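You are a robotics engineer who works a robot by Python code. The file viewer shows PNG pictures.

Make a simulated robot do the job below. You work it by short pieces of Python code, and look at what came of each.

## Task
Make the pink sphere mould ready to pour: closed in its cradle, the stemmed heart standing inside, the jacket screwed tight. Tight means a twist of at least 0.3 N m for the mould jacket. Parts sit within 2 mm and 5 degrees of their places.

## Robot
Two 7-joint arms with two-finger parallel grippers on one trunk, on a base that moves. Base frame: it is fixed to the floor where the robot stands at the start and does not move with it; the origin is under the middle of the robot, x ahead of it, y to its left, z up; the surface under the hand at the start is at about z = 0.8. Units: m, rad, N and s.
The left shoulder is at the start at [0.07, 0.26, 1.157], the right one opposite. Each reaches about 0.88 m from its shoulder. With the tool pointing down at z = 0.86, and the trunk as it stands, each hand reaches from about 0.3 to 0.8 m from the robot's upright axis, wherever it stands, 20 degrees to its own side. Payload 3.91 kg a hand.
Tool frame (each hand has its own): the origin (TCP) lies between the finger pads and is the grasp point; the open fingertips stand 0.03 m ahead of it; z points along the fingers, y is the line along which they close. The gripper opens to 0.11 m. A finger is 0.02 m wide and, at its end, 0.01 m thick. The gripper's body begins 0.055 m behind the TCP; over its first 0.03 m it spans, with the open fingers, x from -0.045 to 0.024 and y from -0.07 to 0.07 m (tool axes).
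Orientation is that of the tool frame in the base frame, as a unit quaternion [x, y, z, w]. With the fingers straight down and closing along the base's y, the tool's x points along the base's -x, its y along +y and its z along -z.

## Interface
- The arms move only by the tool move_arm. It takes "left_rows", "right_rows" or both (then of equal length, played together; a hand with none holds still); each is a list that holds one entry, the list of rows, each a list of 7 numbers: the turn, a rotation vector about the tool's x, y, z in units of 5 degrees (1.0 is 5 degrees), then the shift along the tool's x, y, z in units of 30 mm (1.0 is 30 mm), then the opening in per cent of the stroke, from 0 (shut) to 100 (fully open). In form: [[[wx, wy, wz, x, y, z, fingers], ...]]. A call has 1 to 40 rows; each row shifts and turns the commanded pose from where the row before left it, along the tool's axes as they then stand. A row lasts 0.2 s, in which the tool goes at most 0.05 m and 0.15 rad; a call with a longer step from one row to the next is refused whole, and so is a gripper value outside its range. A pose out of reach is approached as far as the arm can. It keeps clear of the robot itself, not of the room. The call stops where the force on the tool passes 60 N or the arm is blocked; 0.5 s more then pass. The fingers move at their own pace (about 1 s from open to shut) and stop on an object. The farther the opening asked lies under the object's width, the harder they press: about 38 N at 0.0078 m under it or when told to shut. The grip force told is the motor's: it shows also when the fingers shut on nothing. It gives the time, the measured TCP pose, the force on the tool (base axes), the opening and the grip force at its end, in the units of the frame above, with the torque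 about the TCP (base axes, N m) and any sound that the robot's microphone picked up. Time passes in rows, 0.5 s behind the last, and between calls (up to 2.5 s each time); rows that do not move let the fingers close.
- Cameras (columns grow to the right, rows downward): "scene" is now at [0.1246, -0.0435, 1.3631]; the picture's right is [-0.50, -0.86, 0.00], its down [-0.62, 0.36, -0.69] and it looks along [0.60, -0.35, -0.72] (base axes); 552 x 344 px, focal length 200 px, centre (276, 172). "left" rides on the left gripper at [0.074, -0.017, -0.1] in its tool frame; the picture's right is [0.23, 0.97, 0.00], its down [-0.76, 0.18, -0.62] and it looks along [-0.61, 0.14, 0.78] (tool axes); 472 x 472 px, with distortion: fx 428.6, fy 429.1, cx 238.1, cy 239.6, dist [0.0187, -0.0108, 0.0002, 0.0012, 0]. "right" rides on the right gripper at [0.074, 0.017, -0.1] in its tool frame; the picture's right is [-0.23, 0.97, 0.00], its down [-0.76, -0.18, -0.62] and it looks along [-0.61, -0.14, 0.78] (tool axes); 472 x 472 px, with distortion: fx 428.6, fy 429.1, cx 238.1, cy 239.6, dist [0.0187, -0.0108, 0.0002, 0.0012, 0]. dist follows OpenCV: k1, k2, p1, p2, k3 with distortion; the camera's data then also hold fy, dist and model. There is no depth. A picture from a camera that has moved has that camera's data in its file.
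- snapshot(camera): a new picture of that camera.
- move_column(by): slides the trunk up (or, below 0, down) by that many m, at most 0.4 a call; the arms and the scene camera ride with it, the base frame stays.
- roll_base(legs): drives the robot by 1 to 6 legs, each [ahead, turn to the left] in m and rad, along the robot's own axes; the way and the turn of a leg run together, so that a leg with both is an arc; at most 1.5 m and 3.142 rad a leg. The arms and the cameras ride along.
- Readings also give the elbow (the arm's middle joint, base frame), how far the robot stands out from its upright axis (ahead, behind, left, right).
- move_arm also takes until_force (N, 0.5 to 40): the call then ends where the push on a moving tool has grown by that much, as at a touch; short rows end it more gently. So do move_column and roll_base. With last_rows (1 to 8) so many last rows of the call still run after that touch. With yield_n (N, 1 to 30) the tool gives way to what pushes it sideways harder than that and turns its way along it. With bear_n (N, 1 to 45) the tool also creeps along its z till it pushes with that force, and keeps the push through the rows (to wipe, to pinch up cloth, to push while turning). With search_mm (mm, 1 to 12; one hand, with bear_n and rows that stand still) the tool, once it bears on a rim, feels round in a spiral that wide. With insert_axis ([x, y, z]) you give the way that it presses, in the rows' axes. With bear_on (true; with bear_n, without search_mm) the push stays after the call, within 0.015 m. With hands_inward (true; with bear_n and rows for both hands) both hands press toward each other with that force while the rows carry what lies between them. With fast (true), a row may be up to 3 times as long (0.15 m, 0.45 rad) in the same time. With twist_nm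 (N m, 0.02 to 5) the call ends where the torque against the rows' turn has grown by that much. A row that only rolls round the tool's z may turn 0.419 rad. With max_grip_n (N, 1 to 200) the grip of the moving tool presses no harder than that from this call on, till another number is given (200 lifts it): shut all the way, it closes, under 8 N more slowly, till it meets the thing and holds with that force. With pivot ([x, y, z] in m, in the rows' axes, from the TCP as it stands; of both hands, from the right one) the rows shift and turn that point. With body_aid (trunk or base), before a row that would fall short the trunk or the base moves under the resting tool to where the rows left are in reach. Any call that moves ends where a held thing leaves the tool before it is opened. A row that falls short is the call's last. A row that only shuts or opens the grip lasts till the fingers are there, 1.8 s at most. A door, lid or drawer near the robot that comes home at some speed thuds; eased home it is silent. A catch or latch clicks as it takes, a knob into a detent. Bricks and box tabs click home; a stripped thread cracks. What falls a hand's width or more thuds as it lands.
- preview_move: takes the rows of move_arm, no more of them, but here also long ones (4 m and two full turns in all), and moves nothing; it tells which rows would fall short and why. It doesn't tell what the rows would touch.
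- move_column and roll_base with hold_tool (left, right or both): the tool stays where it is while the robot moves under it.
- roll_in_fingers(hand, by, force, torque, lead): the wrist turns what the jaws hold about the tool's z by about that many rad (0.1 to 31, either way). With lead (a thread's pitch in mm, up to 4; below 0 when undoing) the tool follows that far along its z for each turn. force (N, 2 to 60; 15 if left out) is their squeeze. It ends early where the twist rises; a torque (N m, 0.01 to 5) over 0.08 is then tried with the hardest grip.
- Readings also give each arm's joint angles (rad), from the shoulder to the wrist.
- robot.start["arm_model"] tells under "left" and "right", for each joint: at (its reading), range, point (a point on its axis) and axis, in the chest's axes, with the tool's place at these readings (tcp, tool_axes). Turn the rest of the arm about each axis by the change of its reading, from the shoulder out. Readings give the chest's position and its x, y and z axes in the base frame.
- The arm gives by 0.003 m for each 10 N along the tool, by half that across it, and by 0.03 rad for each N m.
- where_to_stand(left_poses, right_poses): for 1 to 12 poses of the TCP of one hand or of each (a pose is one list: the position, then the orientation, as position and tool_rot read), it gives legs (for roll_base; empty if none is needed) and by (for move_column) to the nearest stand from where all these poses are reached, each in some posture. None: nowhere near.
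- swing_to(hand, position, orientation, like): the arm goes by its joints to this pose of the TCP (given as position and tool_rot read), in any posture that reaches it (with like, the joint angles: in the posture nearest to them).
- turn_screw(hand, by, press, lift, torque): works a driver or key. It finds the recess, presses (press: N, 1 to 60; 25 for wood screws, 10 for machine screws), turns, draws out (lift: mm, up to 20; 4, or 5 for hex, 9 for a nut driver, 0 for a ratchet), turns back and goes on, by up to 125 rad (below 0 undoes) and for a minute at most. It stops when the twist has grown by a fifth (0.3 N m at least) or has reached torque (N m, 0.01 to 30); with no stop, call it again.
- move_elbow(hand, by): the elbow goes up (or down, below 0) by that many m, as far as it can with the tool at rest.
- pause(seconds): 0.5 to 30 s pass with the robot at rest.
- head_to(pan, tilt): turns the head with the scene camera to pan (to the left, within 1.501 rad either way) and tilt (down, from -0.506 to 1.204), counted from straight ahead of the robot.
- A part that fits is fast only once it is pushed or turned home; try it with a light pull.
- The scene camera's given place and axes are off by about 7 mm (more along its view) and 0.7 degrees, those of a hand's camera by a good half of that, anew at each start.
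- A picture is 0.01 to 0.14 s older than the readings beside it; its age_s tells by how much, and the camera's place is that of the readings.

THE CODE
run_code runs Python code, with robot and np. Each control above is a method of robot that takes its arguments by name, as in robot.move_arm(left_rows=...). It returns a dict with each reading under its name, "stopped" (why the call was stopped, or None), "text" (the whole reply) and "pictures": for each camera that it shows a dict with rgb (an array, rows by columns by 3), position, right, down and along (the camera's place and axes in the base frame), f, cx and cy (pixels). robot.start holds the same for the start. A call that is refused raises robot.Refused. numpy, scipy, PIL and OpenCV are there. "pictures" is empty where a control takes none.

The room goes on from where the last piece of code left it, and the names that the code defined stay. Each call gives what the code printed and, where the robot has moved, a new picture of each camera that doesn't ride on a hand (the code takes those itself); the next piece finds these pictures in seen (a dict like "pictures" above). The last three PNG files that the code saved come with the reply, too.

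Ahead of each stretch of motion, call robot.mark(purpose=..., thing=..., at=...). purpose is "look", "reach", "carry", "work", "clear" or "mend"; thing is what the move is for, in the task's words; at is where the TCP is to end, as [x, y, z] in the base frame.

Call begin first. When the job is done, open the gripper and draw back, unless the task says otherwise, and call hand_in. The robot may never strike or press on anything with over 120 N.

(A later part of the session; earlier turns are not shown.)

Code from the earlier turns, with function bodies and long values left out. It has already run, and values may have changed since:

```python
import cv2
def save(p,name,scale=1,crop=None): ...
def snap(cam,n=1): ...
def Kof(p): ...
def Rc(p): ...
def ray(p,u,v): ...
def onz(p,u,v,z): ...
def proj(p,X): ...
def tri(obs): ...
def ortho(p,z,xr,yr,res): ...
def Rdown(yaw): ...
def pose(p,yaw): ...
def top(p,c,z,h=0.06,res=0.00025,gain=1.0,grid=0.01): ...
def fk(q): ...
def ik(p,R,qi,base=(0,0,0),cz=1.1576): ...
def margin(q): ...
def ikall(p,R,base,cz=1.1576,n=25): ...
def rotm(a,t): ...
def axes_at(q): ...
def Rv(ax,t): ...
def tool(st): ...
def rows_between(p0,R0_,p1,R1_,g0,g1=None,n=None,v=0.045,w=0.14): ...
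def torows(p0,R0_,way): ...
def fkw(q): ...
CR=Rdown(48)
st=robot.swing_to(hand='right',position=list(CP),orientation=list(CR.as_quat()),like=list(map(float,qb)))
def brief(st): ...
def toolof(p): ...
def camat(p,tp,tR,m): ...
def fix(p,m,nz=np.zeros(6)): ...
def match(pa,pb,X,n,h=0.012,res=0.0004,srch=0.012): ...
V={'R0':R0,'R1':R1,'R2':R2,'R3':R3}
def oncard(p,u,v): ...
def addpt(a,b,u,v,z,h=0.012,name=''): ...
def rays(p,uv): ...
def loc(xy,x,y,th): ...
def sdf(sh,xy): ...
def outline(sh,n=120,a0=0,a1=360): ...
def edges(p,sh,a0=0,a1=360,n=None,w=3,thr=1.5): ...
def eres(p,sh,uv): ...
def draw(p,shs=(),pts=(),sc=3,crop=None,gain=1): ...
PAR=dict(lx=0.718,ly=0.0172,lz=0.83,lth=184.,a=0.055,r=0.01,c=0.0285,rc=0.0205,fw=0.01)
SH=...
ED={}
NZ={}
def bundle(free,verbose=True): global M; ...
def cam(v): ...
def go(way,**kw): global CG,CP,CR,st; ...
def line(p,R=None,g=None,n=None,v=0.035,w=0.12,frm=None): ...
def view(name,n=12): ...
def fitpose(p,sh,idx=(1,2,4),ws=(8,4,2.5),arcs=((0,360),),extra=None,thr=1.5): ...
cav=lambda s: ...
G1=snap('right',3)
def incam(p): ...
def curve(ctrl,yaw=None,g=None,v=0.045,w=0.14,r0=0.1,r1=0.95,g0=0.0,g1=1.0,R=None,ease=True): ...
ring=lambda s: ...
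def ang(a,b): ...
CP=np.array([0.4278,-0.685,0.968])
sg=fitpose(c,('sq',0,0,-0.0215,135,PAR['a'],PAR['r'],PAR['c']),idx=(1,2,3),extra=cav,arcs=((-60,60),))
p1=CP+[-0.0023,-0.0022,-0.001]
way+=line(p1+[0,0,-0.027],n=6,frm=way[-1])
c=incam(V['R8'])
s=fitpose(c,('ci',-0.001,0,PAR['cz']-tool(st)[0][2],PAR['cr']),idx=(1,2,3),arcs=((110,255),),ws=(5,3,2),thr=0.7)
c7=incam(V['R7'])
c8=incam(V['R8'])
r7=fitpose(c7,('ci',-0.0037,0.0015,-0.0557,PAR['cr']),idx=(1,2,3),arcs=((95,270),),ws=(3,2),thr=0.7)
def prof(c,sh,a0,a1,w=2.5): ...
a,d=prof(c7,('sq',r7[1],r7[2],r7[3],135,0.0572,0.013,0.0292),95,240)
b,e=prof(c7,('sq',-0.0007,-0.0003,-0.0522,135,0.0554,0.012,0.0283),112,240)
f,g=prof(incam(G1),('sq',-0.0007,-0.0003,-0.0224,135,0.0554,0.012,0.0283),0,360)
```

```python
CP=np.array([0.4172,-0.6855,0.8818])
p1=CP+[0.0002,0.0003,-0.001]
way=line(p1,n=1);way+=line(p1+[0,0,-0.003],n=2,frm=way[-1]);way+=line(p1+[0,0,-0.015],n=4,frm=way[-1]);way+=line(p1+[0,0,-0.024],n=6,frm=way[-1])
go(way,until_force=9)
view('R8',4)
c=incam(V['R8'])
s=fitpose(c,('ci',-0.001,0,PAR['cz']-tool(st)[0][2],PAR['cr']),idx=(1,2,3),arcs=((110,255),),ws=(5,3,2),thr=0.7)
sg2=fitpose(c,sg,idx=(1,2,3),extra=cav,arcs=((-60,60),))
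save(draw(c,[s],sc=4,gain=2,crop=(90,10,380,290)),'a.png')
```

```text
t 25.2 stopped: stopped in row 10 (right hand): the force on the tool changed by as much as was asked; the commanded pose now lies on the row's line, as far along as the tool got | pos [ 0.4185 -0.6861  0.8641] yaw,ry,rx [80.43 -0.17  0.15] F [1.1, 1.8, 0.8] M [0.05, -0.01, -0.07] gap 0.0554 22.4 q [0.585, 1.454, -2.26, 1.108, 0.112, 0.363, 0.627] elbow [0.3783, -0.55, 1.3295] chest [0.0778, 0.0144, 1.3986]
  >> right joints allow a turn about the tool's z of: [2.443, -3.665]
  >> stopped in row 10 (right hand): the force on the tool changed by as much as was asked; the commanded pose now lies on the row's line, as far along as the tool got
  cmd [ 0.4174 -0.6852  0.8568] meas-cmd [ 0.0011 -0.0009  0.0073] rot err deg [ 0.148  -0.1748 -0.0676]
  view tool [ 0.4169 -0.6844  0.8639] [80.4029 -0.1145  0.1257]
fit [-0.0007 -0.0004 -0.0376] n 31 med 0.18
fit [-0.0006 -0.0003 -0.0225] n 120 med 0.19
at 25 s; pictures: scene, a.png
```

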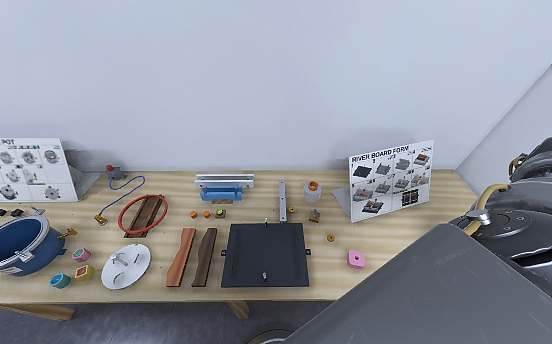

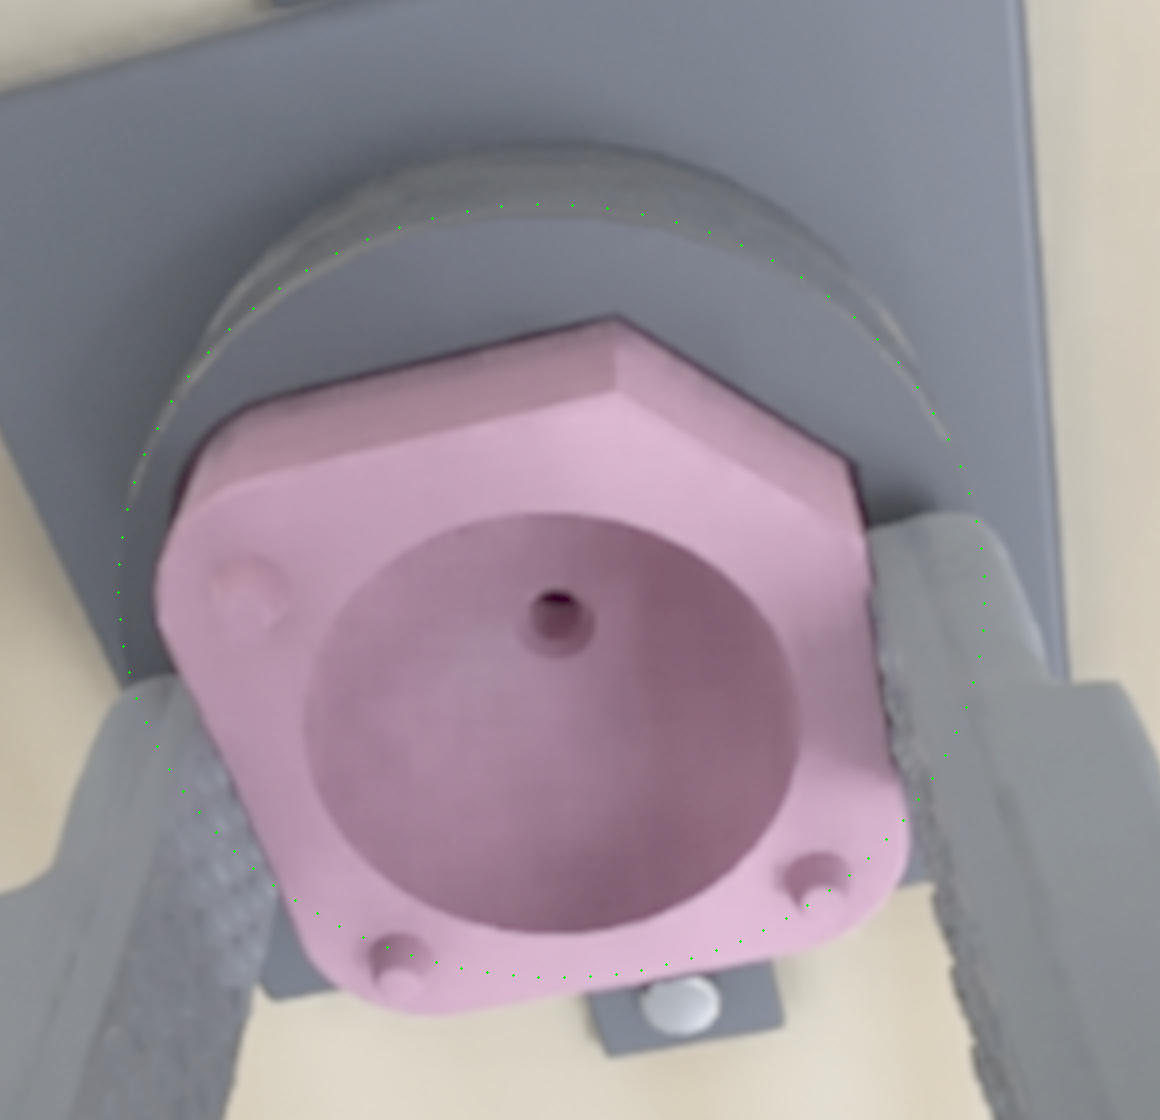

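```python
CP=np.array([0.4175,-0.6852,0.8638])
robot.mark(purpose='work',thing='lower half of the pink sphere mould',at=[0.4175,-0.6852,0.862])
go(line(CP+[0,0,-0.005],n=4))
view('R9',4)
c=incam(V['R9'])
s=fitpose(c,s,idx=(1,2,3),arcs=((110,255),),ws=(4,3,2),thr=0.7)
sg2=fitpose(c,sg,idx=(1,2,3),extra=cav,arcs=((-60,60),))
save(np.hstack([draw(V[k],sc=3,gain=2,crop=(90,10,380,290)) for k in ('R8','R9')]),'a.png')
```

```text
t 26.4 stopped: None | pos [ 0.4185 -0.686   0.864 ] yaw,ry,rx [80.43 -0.07 -0.09] F [2.6, 3.2, 14.7] M [0.08, 0.09, -0.05] gap 0.0554 22.1 q [0.571, 1.445, -2.26, 1.093, 0.124, 0.37, 0.637] elbow [0.3791, -0.5494, 1.3262] chest [0.0762, 0.0163, 1.399]
  >> right joints allow a turn about the tool's z of: [2.443, -3.665]
  cmd [ 0.4175 -0.6852  0.8588] meas-cmd [ 0.001  -0.0008  0.0052] rot err deg [-0.0874 -0.074  -0.0676]
  view tool [ 0.4178 -0.6835  0.8638] [80.4515 -0.0208 -0.0218]
fit [-0.0007 -0.0004 -0.0376] n 33 med 0.19
fit [-0.0006 -0.0003 -0.0225] n 120 med 0.19
at 26 s; pictures: scene, a.png
```

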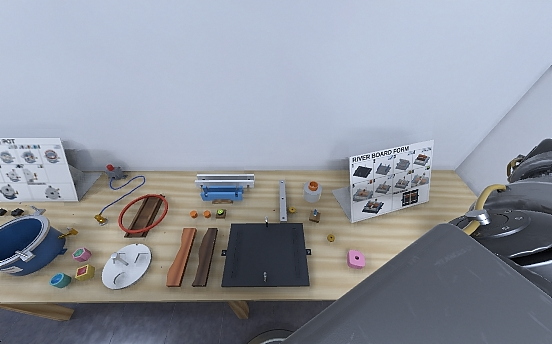

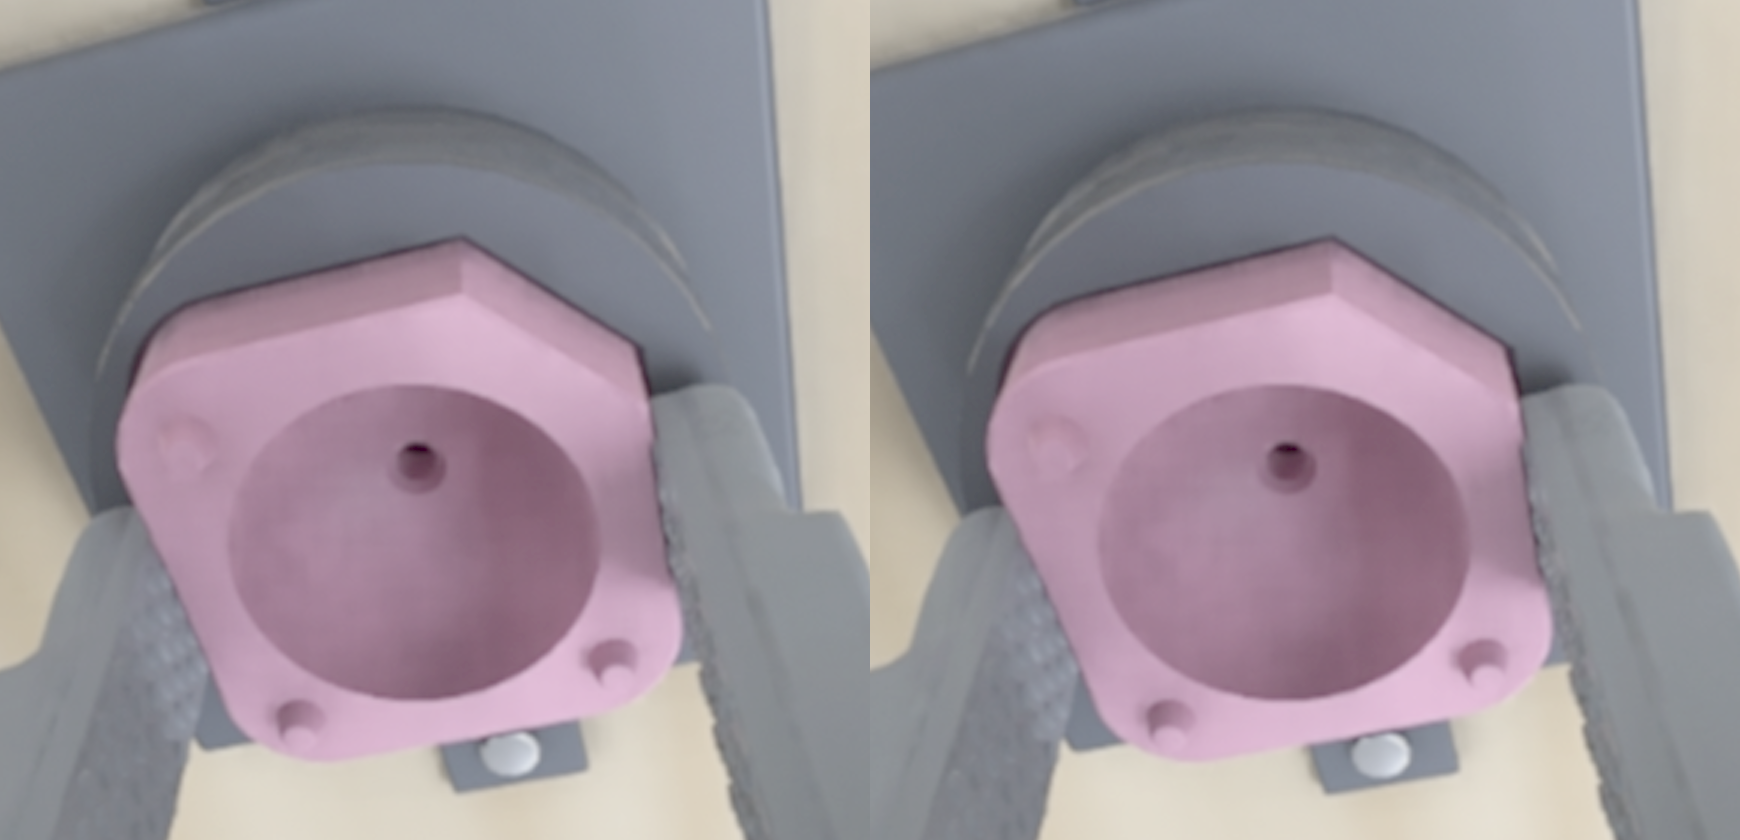

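```python
go(line(CP+[0,0,0.0062],n=3))
view('R10',3)
c=incam(V['R10'])
s=fitpose(c,s,idx=(1,2,3),arcs=((110,255),),ws=(4,3,2),thr=0.7)
sg2=fitpose(c,sg,idx=(1,2,3),extra=cav,arcs=((-60,60),))
```

```text
t 27.3 stopped: None | pos [ 0.4185 -0.6861  0.8641] yaw,ry,rx [80.43 -0.17  0.15] F [3.4, 1.6, 0.9] M [0.02, -0.09, -0.07] gap 0.0554 22.0 q [0.583, 1.456, -2.257, 1.112, 0.108, 0.36, 0.623] elbow [0.3769, -0.5516, 1.3315] chest [0.0781, 0.0151, 1.3987]
  >> right joints allow a turn about the tool's z of: [2.443, -3.665]
  cmd [ 0.4175 -0.6852  0.865 ] meas-cmd [ 0.001  -0.0009 -0.0009] rot err deg [ 0.148  -0.1748 -0.0676]
  view tool [ 0.4178 -0.6836  0.8639] [80.4905 -0.0468  0.0805]
fit [-0.0007 -0.0004 -0.0376] n 31 med 0.18
fit [-0.0006 -0.0003 -0.0225] n 120 med 0.18
at 27 s; pictures: scene
```

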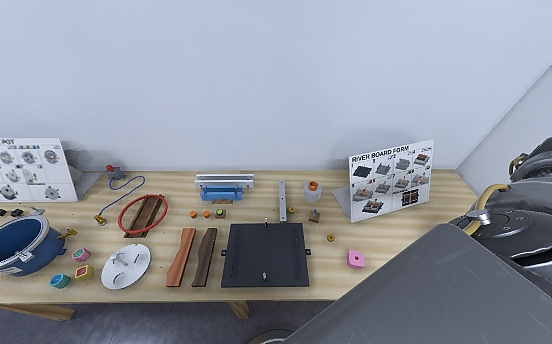

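```python
CP=np.array([0.4175,-0.6852,0.8635])
go(line(CP+[0,0,0.002],n=2))
view('R10',3)
c=incam(V['R10'])
s=fitpose(c,s,idx=(1,2,3),arcs=((110,255),),ws=(4,3,2),thr=0.7)
sg2=fitpose(c,sg,idx=(1,2,3),extra=cav,arcs=((-60,60),))
```

```text
t 27.8 stopped: None | pos [ 0.4184 -0.6861  0.8644] yaw,ry,rx [80.67 -0.26  0.22] F [1.2, 1.8, -2.3] M [0.05, -0.11, -0.03] gap 0.0554 22.2 q [0.583, 1.459, -2.255, 1.117, 0.11, 0.36, 0.62] elbow [0.3778, -0.5511, 1.3333] chest [0.0796, 0.0131, 1.3986]
  >> right joints allow a turn about the tool's z of: [2.443, -3.665]
  cmd [ 0.4175 -0.6852  0.8655] meas-cmd [ 0.0009 -0.0009 -0.0011] rot err deg [ 0.2222 -0.2625  0.1679]
  view tool [ 0.416  -0.6853  0.8627] [80.682  -0.1589  0.1617]
fit [-0.0007 -0.0004 -0.0379] n 30 med 0.17
fit [-0.0006 -0.0003 -0.0225] n 120 med 0.18
at 28 s; pictures: scene
```

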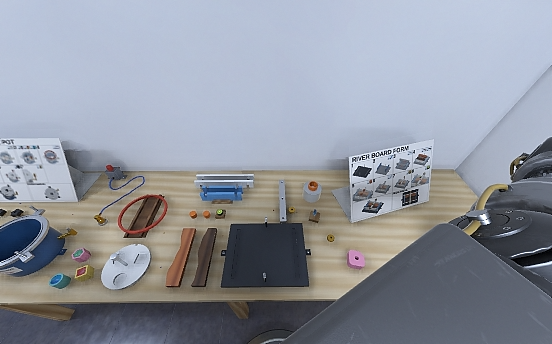

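```python
go(line(CP+[0.0003,0.0003,-0.011],n=4),max_grip_n=32)
view('R10',3)
c=incam(V['R10'])
s=fitpose(c,s,idx=(1,2,3),arcs=((110,255),),ws=(4,3,2),thr=0.7)
sg2=fitpose(c,sg,idx=(1,2,3),extra=cav,arcs=((-60,60),))
sp=fitpose(c,('sq',s[1],s[2],s[3]+0.001,135,0.0577,0.0125,0.02925),idx=(3,),arcs=((112,225),),ws=(2,1.5),thr=0.7)
save(draw(c,[sp],sc=4,gain=2,crop=(90,10,380,290)),'a.png')
```

```text
t 28.9 stopped: None | pos [ 0.4184 -0.686   0.864 ] yaw,ry,rx [80.51 -0.16 -0.01] F [3.3, 4.8, 18.5] M [0.17, 0.17, 0.03] gap 0.0555 30.3 q [0.559, 1.44, -2.255, 1.084, 0.133, 0.374, 0.644] elbow [0.3791, -0.55, 1.3275] chest [0.078, 0.018, 1.3992]
  >> right joints allow a turn about the tool's z of: [2.443, -3.665]
  cmd [ 0.4178 -0.6849  0.8545] meas-cmd [ 0.0006 -0.0011  0.0095] rot err deg [-0.0134 -0.1615  0.0064]
  view tool [ 0.4167 -0.6829  0.8628] [80.452  -0.2386 -0.0395]
fit [-0.0007 -0.0004 -0.0375] n 30 med 0.17
fit [-0.0006 -0.0003 -0.0225] n 120 med 0.18
fit [-0.0366] n 4 med 0.11
at 29 s; pictures: scene, a.png
```

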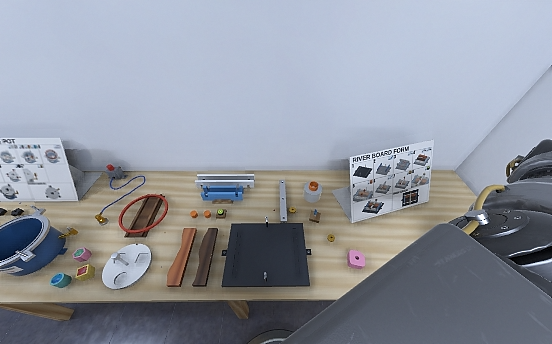

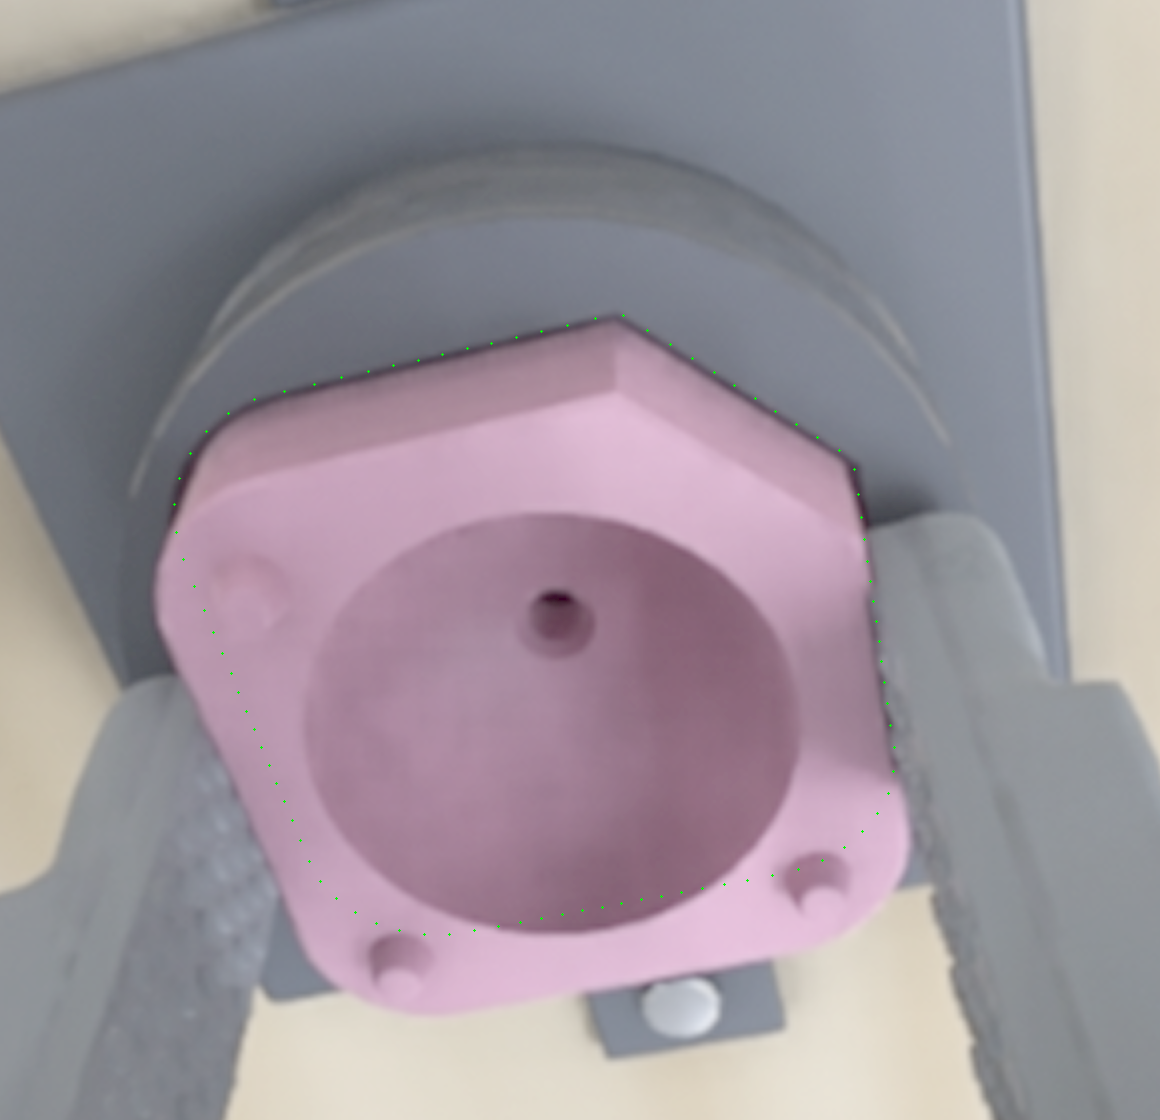

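```python
CC=np.array([0.418,-0.6855,0.8413])
robot.mark(purpose='clear',thing='lower half of the pink sphere mould',at=[0.418,-0.685,0.89])
p1=CP+[0.0004,0.0002,0.0085]
way=line(p1,n=2);way+=line(p1,g=0.07,n=1,frm=way[-1]);way+=line(p1+[0,0,0.03],n=2,frm=way[-1])
go(way)
view('R11',3);c=cam('R11')
s11=fitpose(c,('sq',*CC,215.5,PAR['a'],PAR['r'],PAR['c']),idx=(1,2,3,4),extra=cav)
save(draw(c,[s11],sc=3,gain=1.6,crop=(60,0,400,300)),'a.png')
robot.mark(purpose='reach',thing='stemmed heart',at=[0.664,-0.244,0.868])
way=curve([[0.42,-0.68,0.96],[0.50,-0.38,0.97],[0.61,-0.285,0.95]],yaw=112,g=0.05,g0=0.2)
print(robot.preview_move(right_rows=[torows(CP,CR,way)])['text'])
go(way)
view('H1',4);save(draw(V['H1'],sc=3),'b.png')
```

```text
t 30.5 stopped: None | pos [ 0.4191 -0.6868  0.8927] yaw,ry,rx [80.43 -0.16 -0.01] F [-0.4, -0.8, -0.6] M [0.02, -0.01, -0.02] gap 0.0704 0.0 q [0.665, 1.552, -2.21, 1.199, -0.024, 0.354, 0.515] elbow [0.3631, -0.5619, 1.3632] chest [0.0776, 0.013, 1.3989]
  >> right joints allow a turn about the tool's z of: [2.443, -3.491]
  cmd [ 0.4182 -0.6847  0.893 ] meas-cmd [ 0.0009 -0.0021 -0.0003] rot err deg [-0.0134 -0.1614 -0.0676]
  view tool [ 0.4187 -0.6872  0.8918] [80.5099 -0.327  -0.0239]
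fit [  0.4179  -0.6859   0.841  216.2415] n 179 med 0.16
every row is in reach
t 33.6 stopped: None | pos [ 0.6092 -0.286   0.9487] yaw,ry,rx [112.02   0.13   0.22] F [-0.4, -1.3, 0.2] M [0.0, 0.0, -0.02] gap 0.0507 0.2 q [1.002, 1.15, -1.468, 1.778, -1.197, -0.298, 0.517] elbow [0.4923, -0.4681, 1.3024] chest [0.0776, 0.0128, 1.3989]
  >> right joints allow a turn about the tool's z of: [2.443, -3.491]
  cmd [ 0.61  -0.285  0.95 ] meas-cmd [-0.0008 -0.001  -0.0013] rot err deg [0.2232 0.1259 0.0159]
  view tool [ 0.6094 -0.2848  0.9491] [112.1489   0.1192   0.1355]
at 34 s; pictures: scene, a.png, b.png
```

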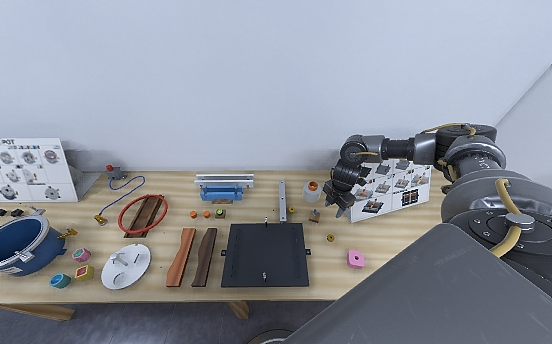

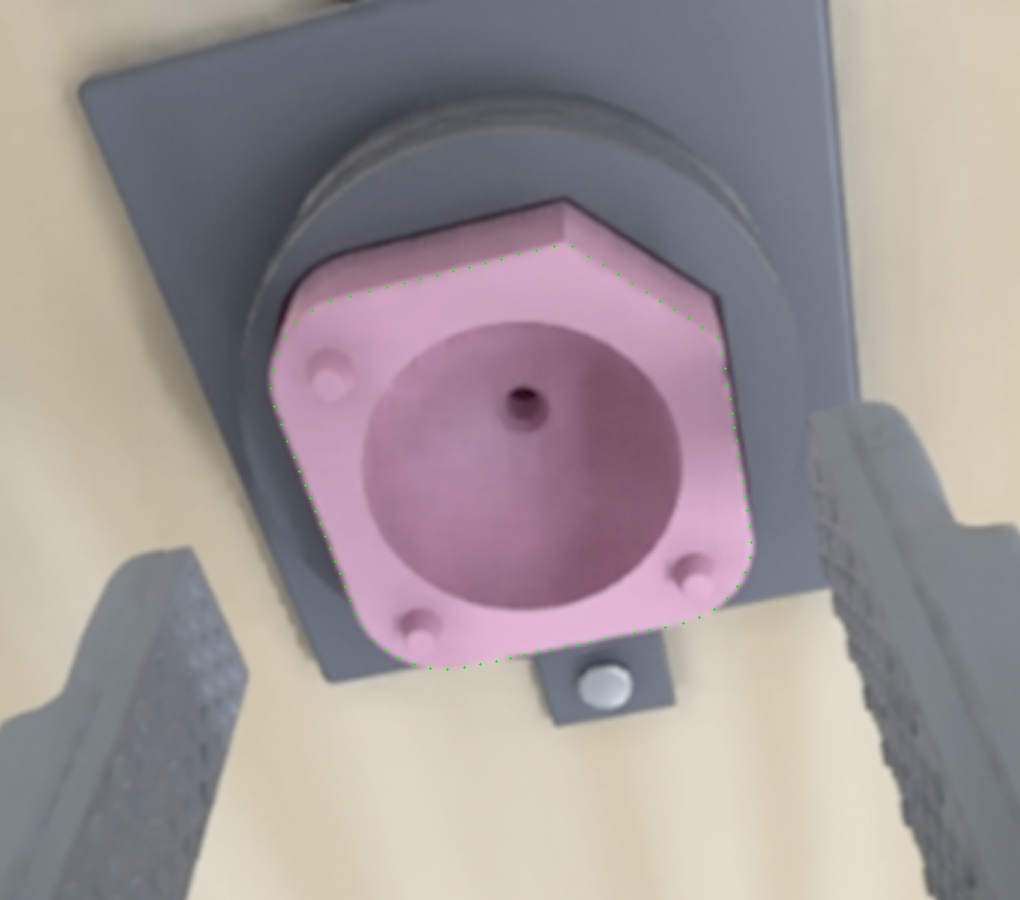

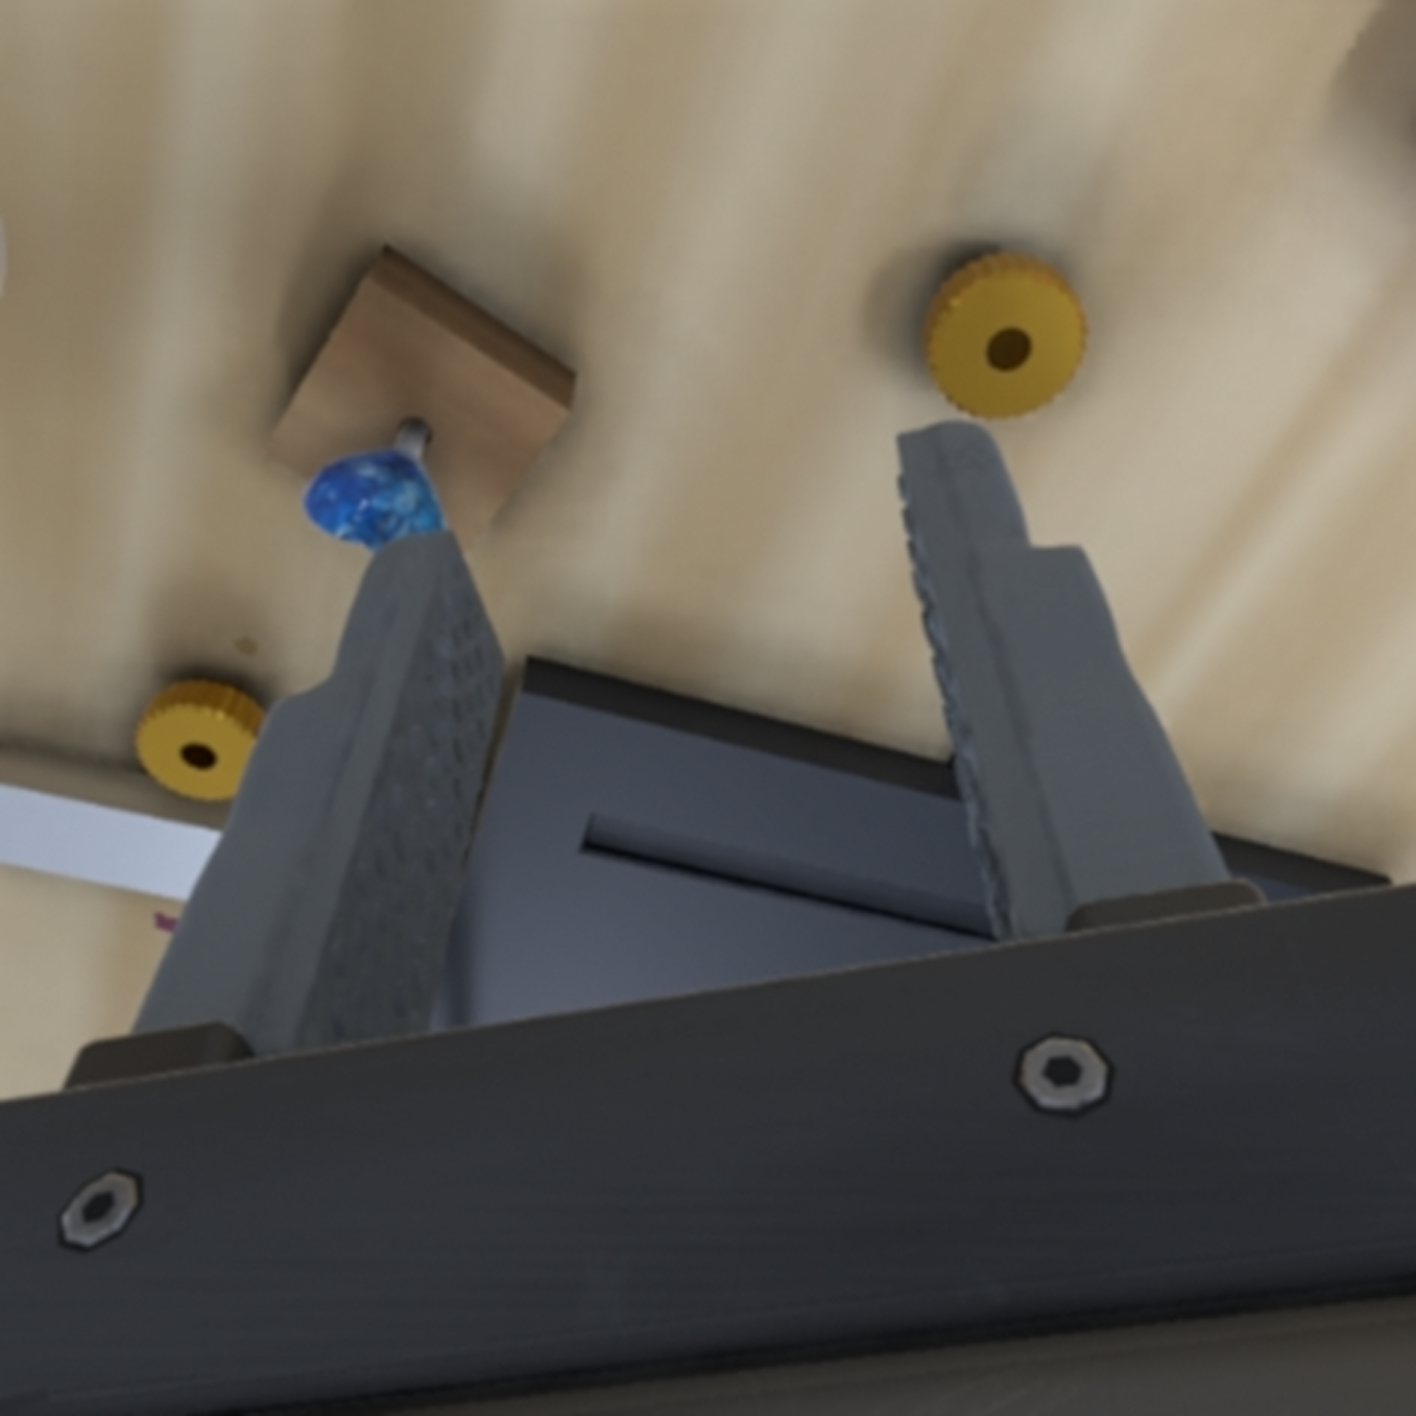

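```python
h1=cam('H1');r2=cam('R2')
def u3(u,v,sc=3,o=(0,0)): return ((u+0.5)/sc-0.5+o[0],(v+0.5)/sc-0.5+o[1])
A=tri([(h1,*u3(365,278)),(r2,*u3(78,432,14,(225,0)))]);B=tri([(h1,*u3(268,455)),(r2,*u3(432,685,14,(225,0)))]);Hh=tri([(h1,*u3(415,432)),(r2,*u3(385,338,14,(225,0)))])
print(A,B,Hh,sep='\n')
zb=np.mean([A[0][2],B[0][2],Hh[0][2]])
cs=[onz(h1,*u3(*q),zb) for q in [(365,278),(268,455),(570,410),(415,432)]];print(np.array(cs),ang(cs[0],cs[1]),ang(cs[2],cs[0]))
print('block foot',onz(h1,*u3(385,245),0.7985),onz(h1,*u3(577,374),0.7985))
def side(p,c,az,h=0.025,res=0.00006,gain=1.3):
    e=np.array([np.cos(np.radians(az)),np.sin(np.radians(az)),0]);g=np.arange(-h,h,res);A,B=np.meshgrid(g,-g)
    uv=proj(p,np.array(c)+A.reshape(-1,1)*e+B.reshape(-1,1)*[0,0,1]).astype(np.float32)
    im=cv2.remap(p['rgb'],uv[:,0].reshape(A.shape),uv[:,1].reshape(A.shape),cv2.INTER_CUBIC);im=(255*(im/255.)**(1/gain)).astype(np.uint8)
    for a in np.arange(-h,h+1e-9,0.005):
        for b in np.arange(-h,h+1e-9,0.005): cv2.circle(im,(int(round((h+a)/res)),int(round((h-b)/res))),1 if abs(a)+abs(b)>1e-6 else 4,(0,255,0),-1)
    return im
HC=np.array([cs[3][0],cs[3][1],0.835])
save(np.hstack([side(h1,HC,ang(cs[2],cs[0])),side(r2,HC,ang(cs[2],cs[0]))]),'a.png')
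save(draw(h1,sc=10,crop=(85,75,200,200),gain=1.3),'b.png')
```

```text
(array([ 0.6677, -0.2712,  0.8172]), [array([-1.4, -0. ]), array([ 0. , -0.6])])
(array([ 0.6858, -0.2343,  0.8197]), [array([-0.9, -0.1]), array([ 0.1, -0.4])])
(array([ 0.657 , -0.2432,  0.8184]), [array([ 0.7, -0. ]), array([-0. ,  0.3])])
[[ 0.6667 -0.2718  0.8184]
 [ 0.6857 -0.2337  0.8184]
 [ 0.6283 -0.2523  0.8184]
 [ 0.6574 -0.2431  0.8184]] 63.550528819190475 -26.87694269543443
block foot [ 0.6669 -0.2709  0.7985] [ 0.6283 -0.2508  0.7985]
at 34 s; pictures: a.png, b.png
```

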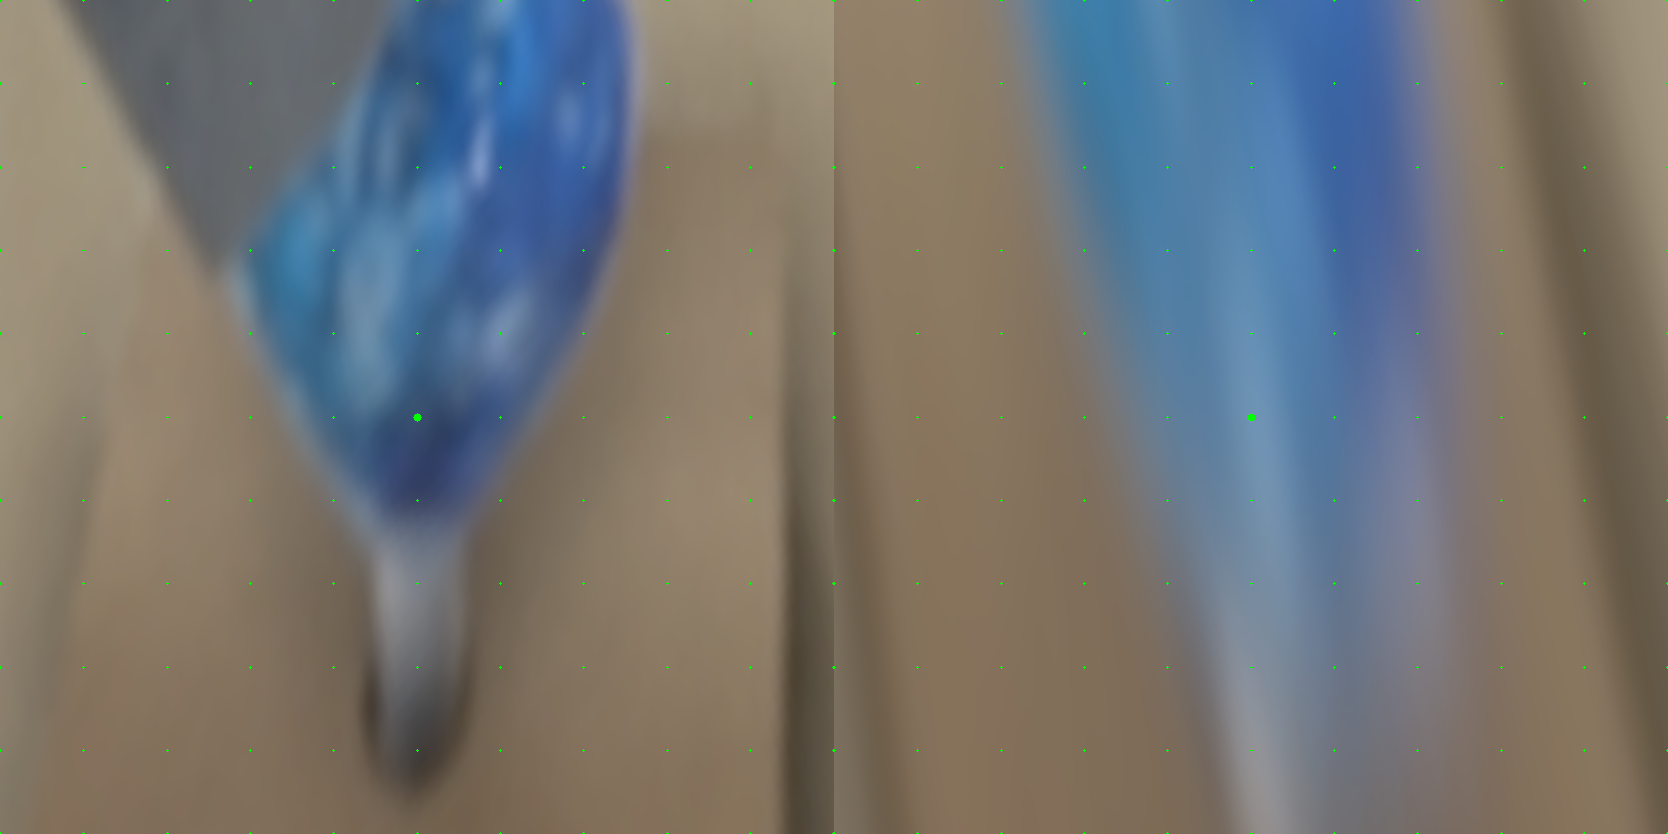

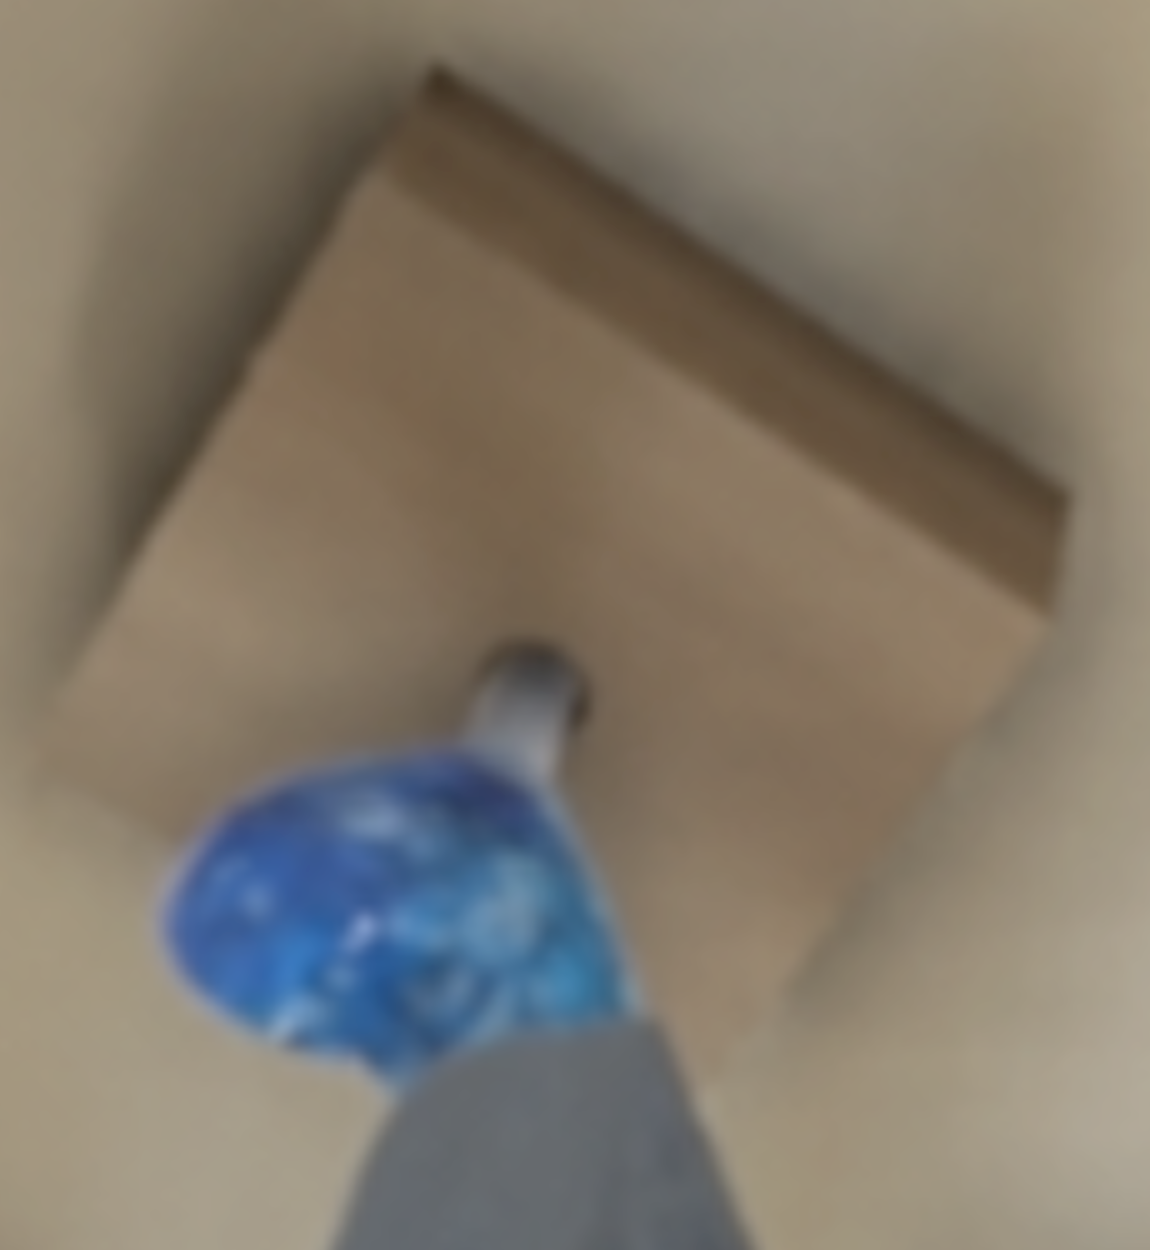

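```python
go(curve([[0.64,-0.258,0.925]],yaw=128,g=0.045,r0=0,r1=1,ease=False))
view('H2',3)
go(curve([[0.657,-0.243,0.91],[0.657,-0.243,0.898]],yaw=153.3,g=0.035,r0=0,r1=1,ease=False))
a=snap('right');view('H3',4);print('change',np.abs(a['rgb'].astype(float)-V['H3']['rgb']).mean())
save(draw(V['H2'],sc=8,crop=(120,60,300,220),gain=1.3),'a.png');save(draw(V['H3'],sc=8,crop=(140,60,320,230),gain=1.3),'b.png')
```

```text
t 34.5 stopped: None | pos [ 0.6403 -0.2571  0.9232] yaw,ry,rx [128.3   -0.1    0.21] F [0.3, 0.2, 0.5] M [-0.02, 0.01, 0.01] gap 0.0448 0.1 q [1.014, 1.03, -1.496, 1.616, -1.164, -0.295, 0.194] elbow [0.5152, -0.435, 1.2847] chest [0.0781, 0.0133, 1.3988]
  >> right joints allow a turn about the tool's z of: [2.793, -3.316]
  cmd [ 0.64  -0.258  0.925] meas-cmd [ 0.0003  0.0009 -0.0018] rot err deg [ 0.206  -0.1005  0.3048]
  view tool [ 0.6393 -0.2574  0.9231] [128.2246  -0.1654   0.1215]
t 36.0 stopped: None | pos [ 0.6552 -0.2461  0.8989] yaw,ry,rx [153.4    0.06   0.25] F [-0.1, -0.1, -0.2] M [-0.01, 0.02, 0.0] gap 0.0348 0.1 q [1.025, 0.953, -1.555, 1.492, -1.105, -0.265, -0.291] elbow [0.5255, -0.4111, 1.2725] chest [0.0775, 0.0128, 1.3988]
  >> right joints allow a turn about the tool's z of: [3.491, -2.967]
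  cmd [ 0.657 -0.243  0.898] meas-cmd [-0.0018 -0.0031  0.0009] rot err deg [0.2495 0.0586 0.1008]
  view tool [ 0.6533 -0.2447  0.8972] [153.4169   0.1126   0.2308]
change 1.0155097912477258
at 36 s; pictures: scene, a.png, b.png
```

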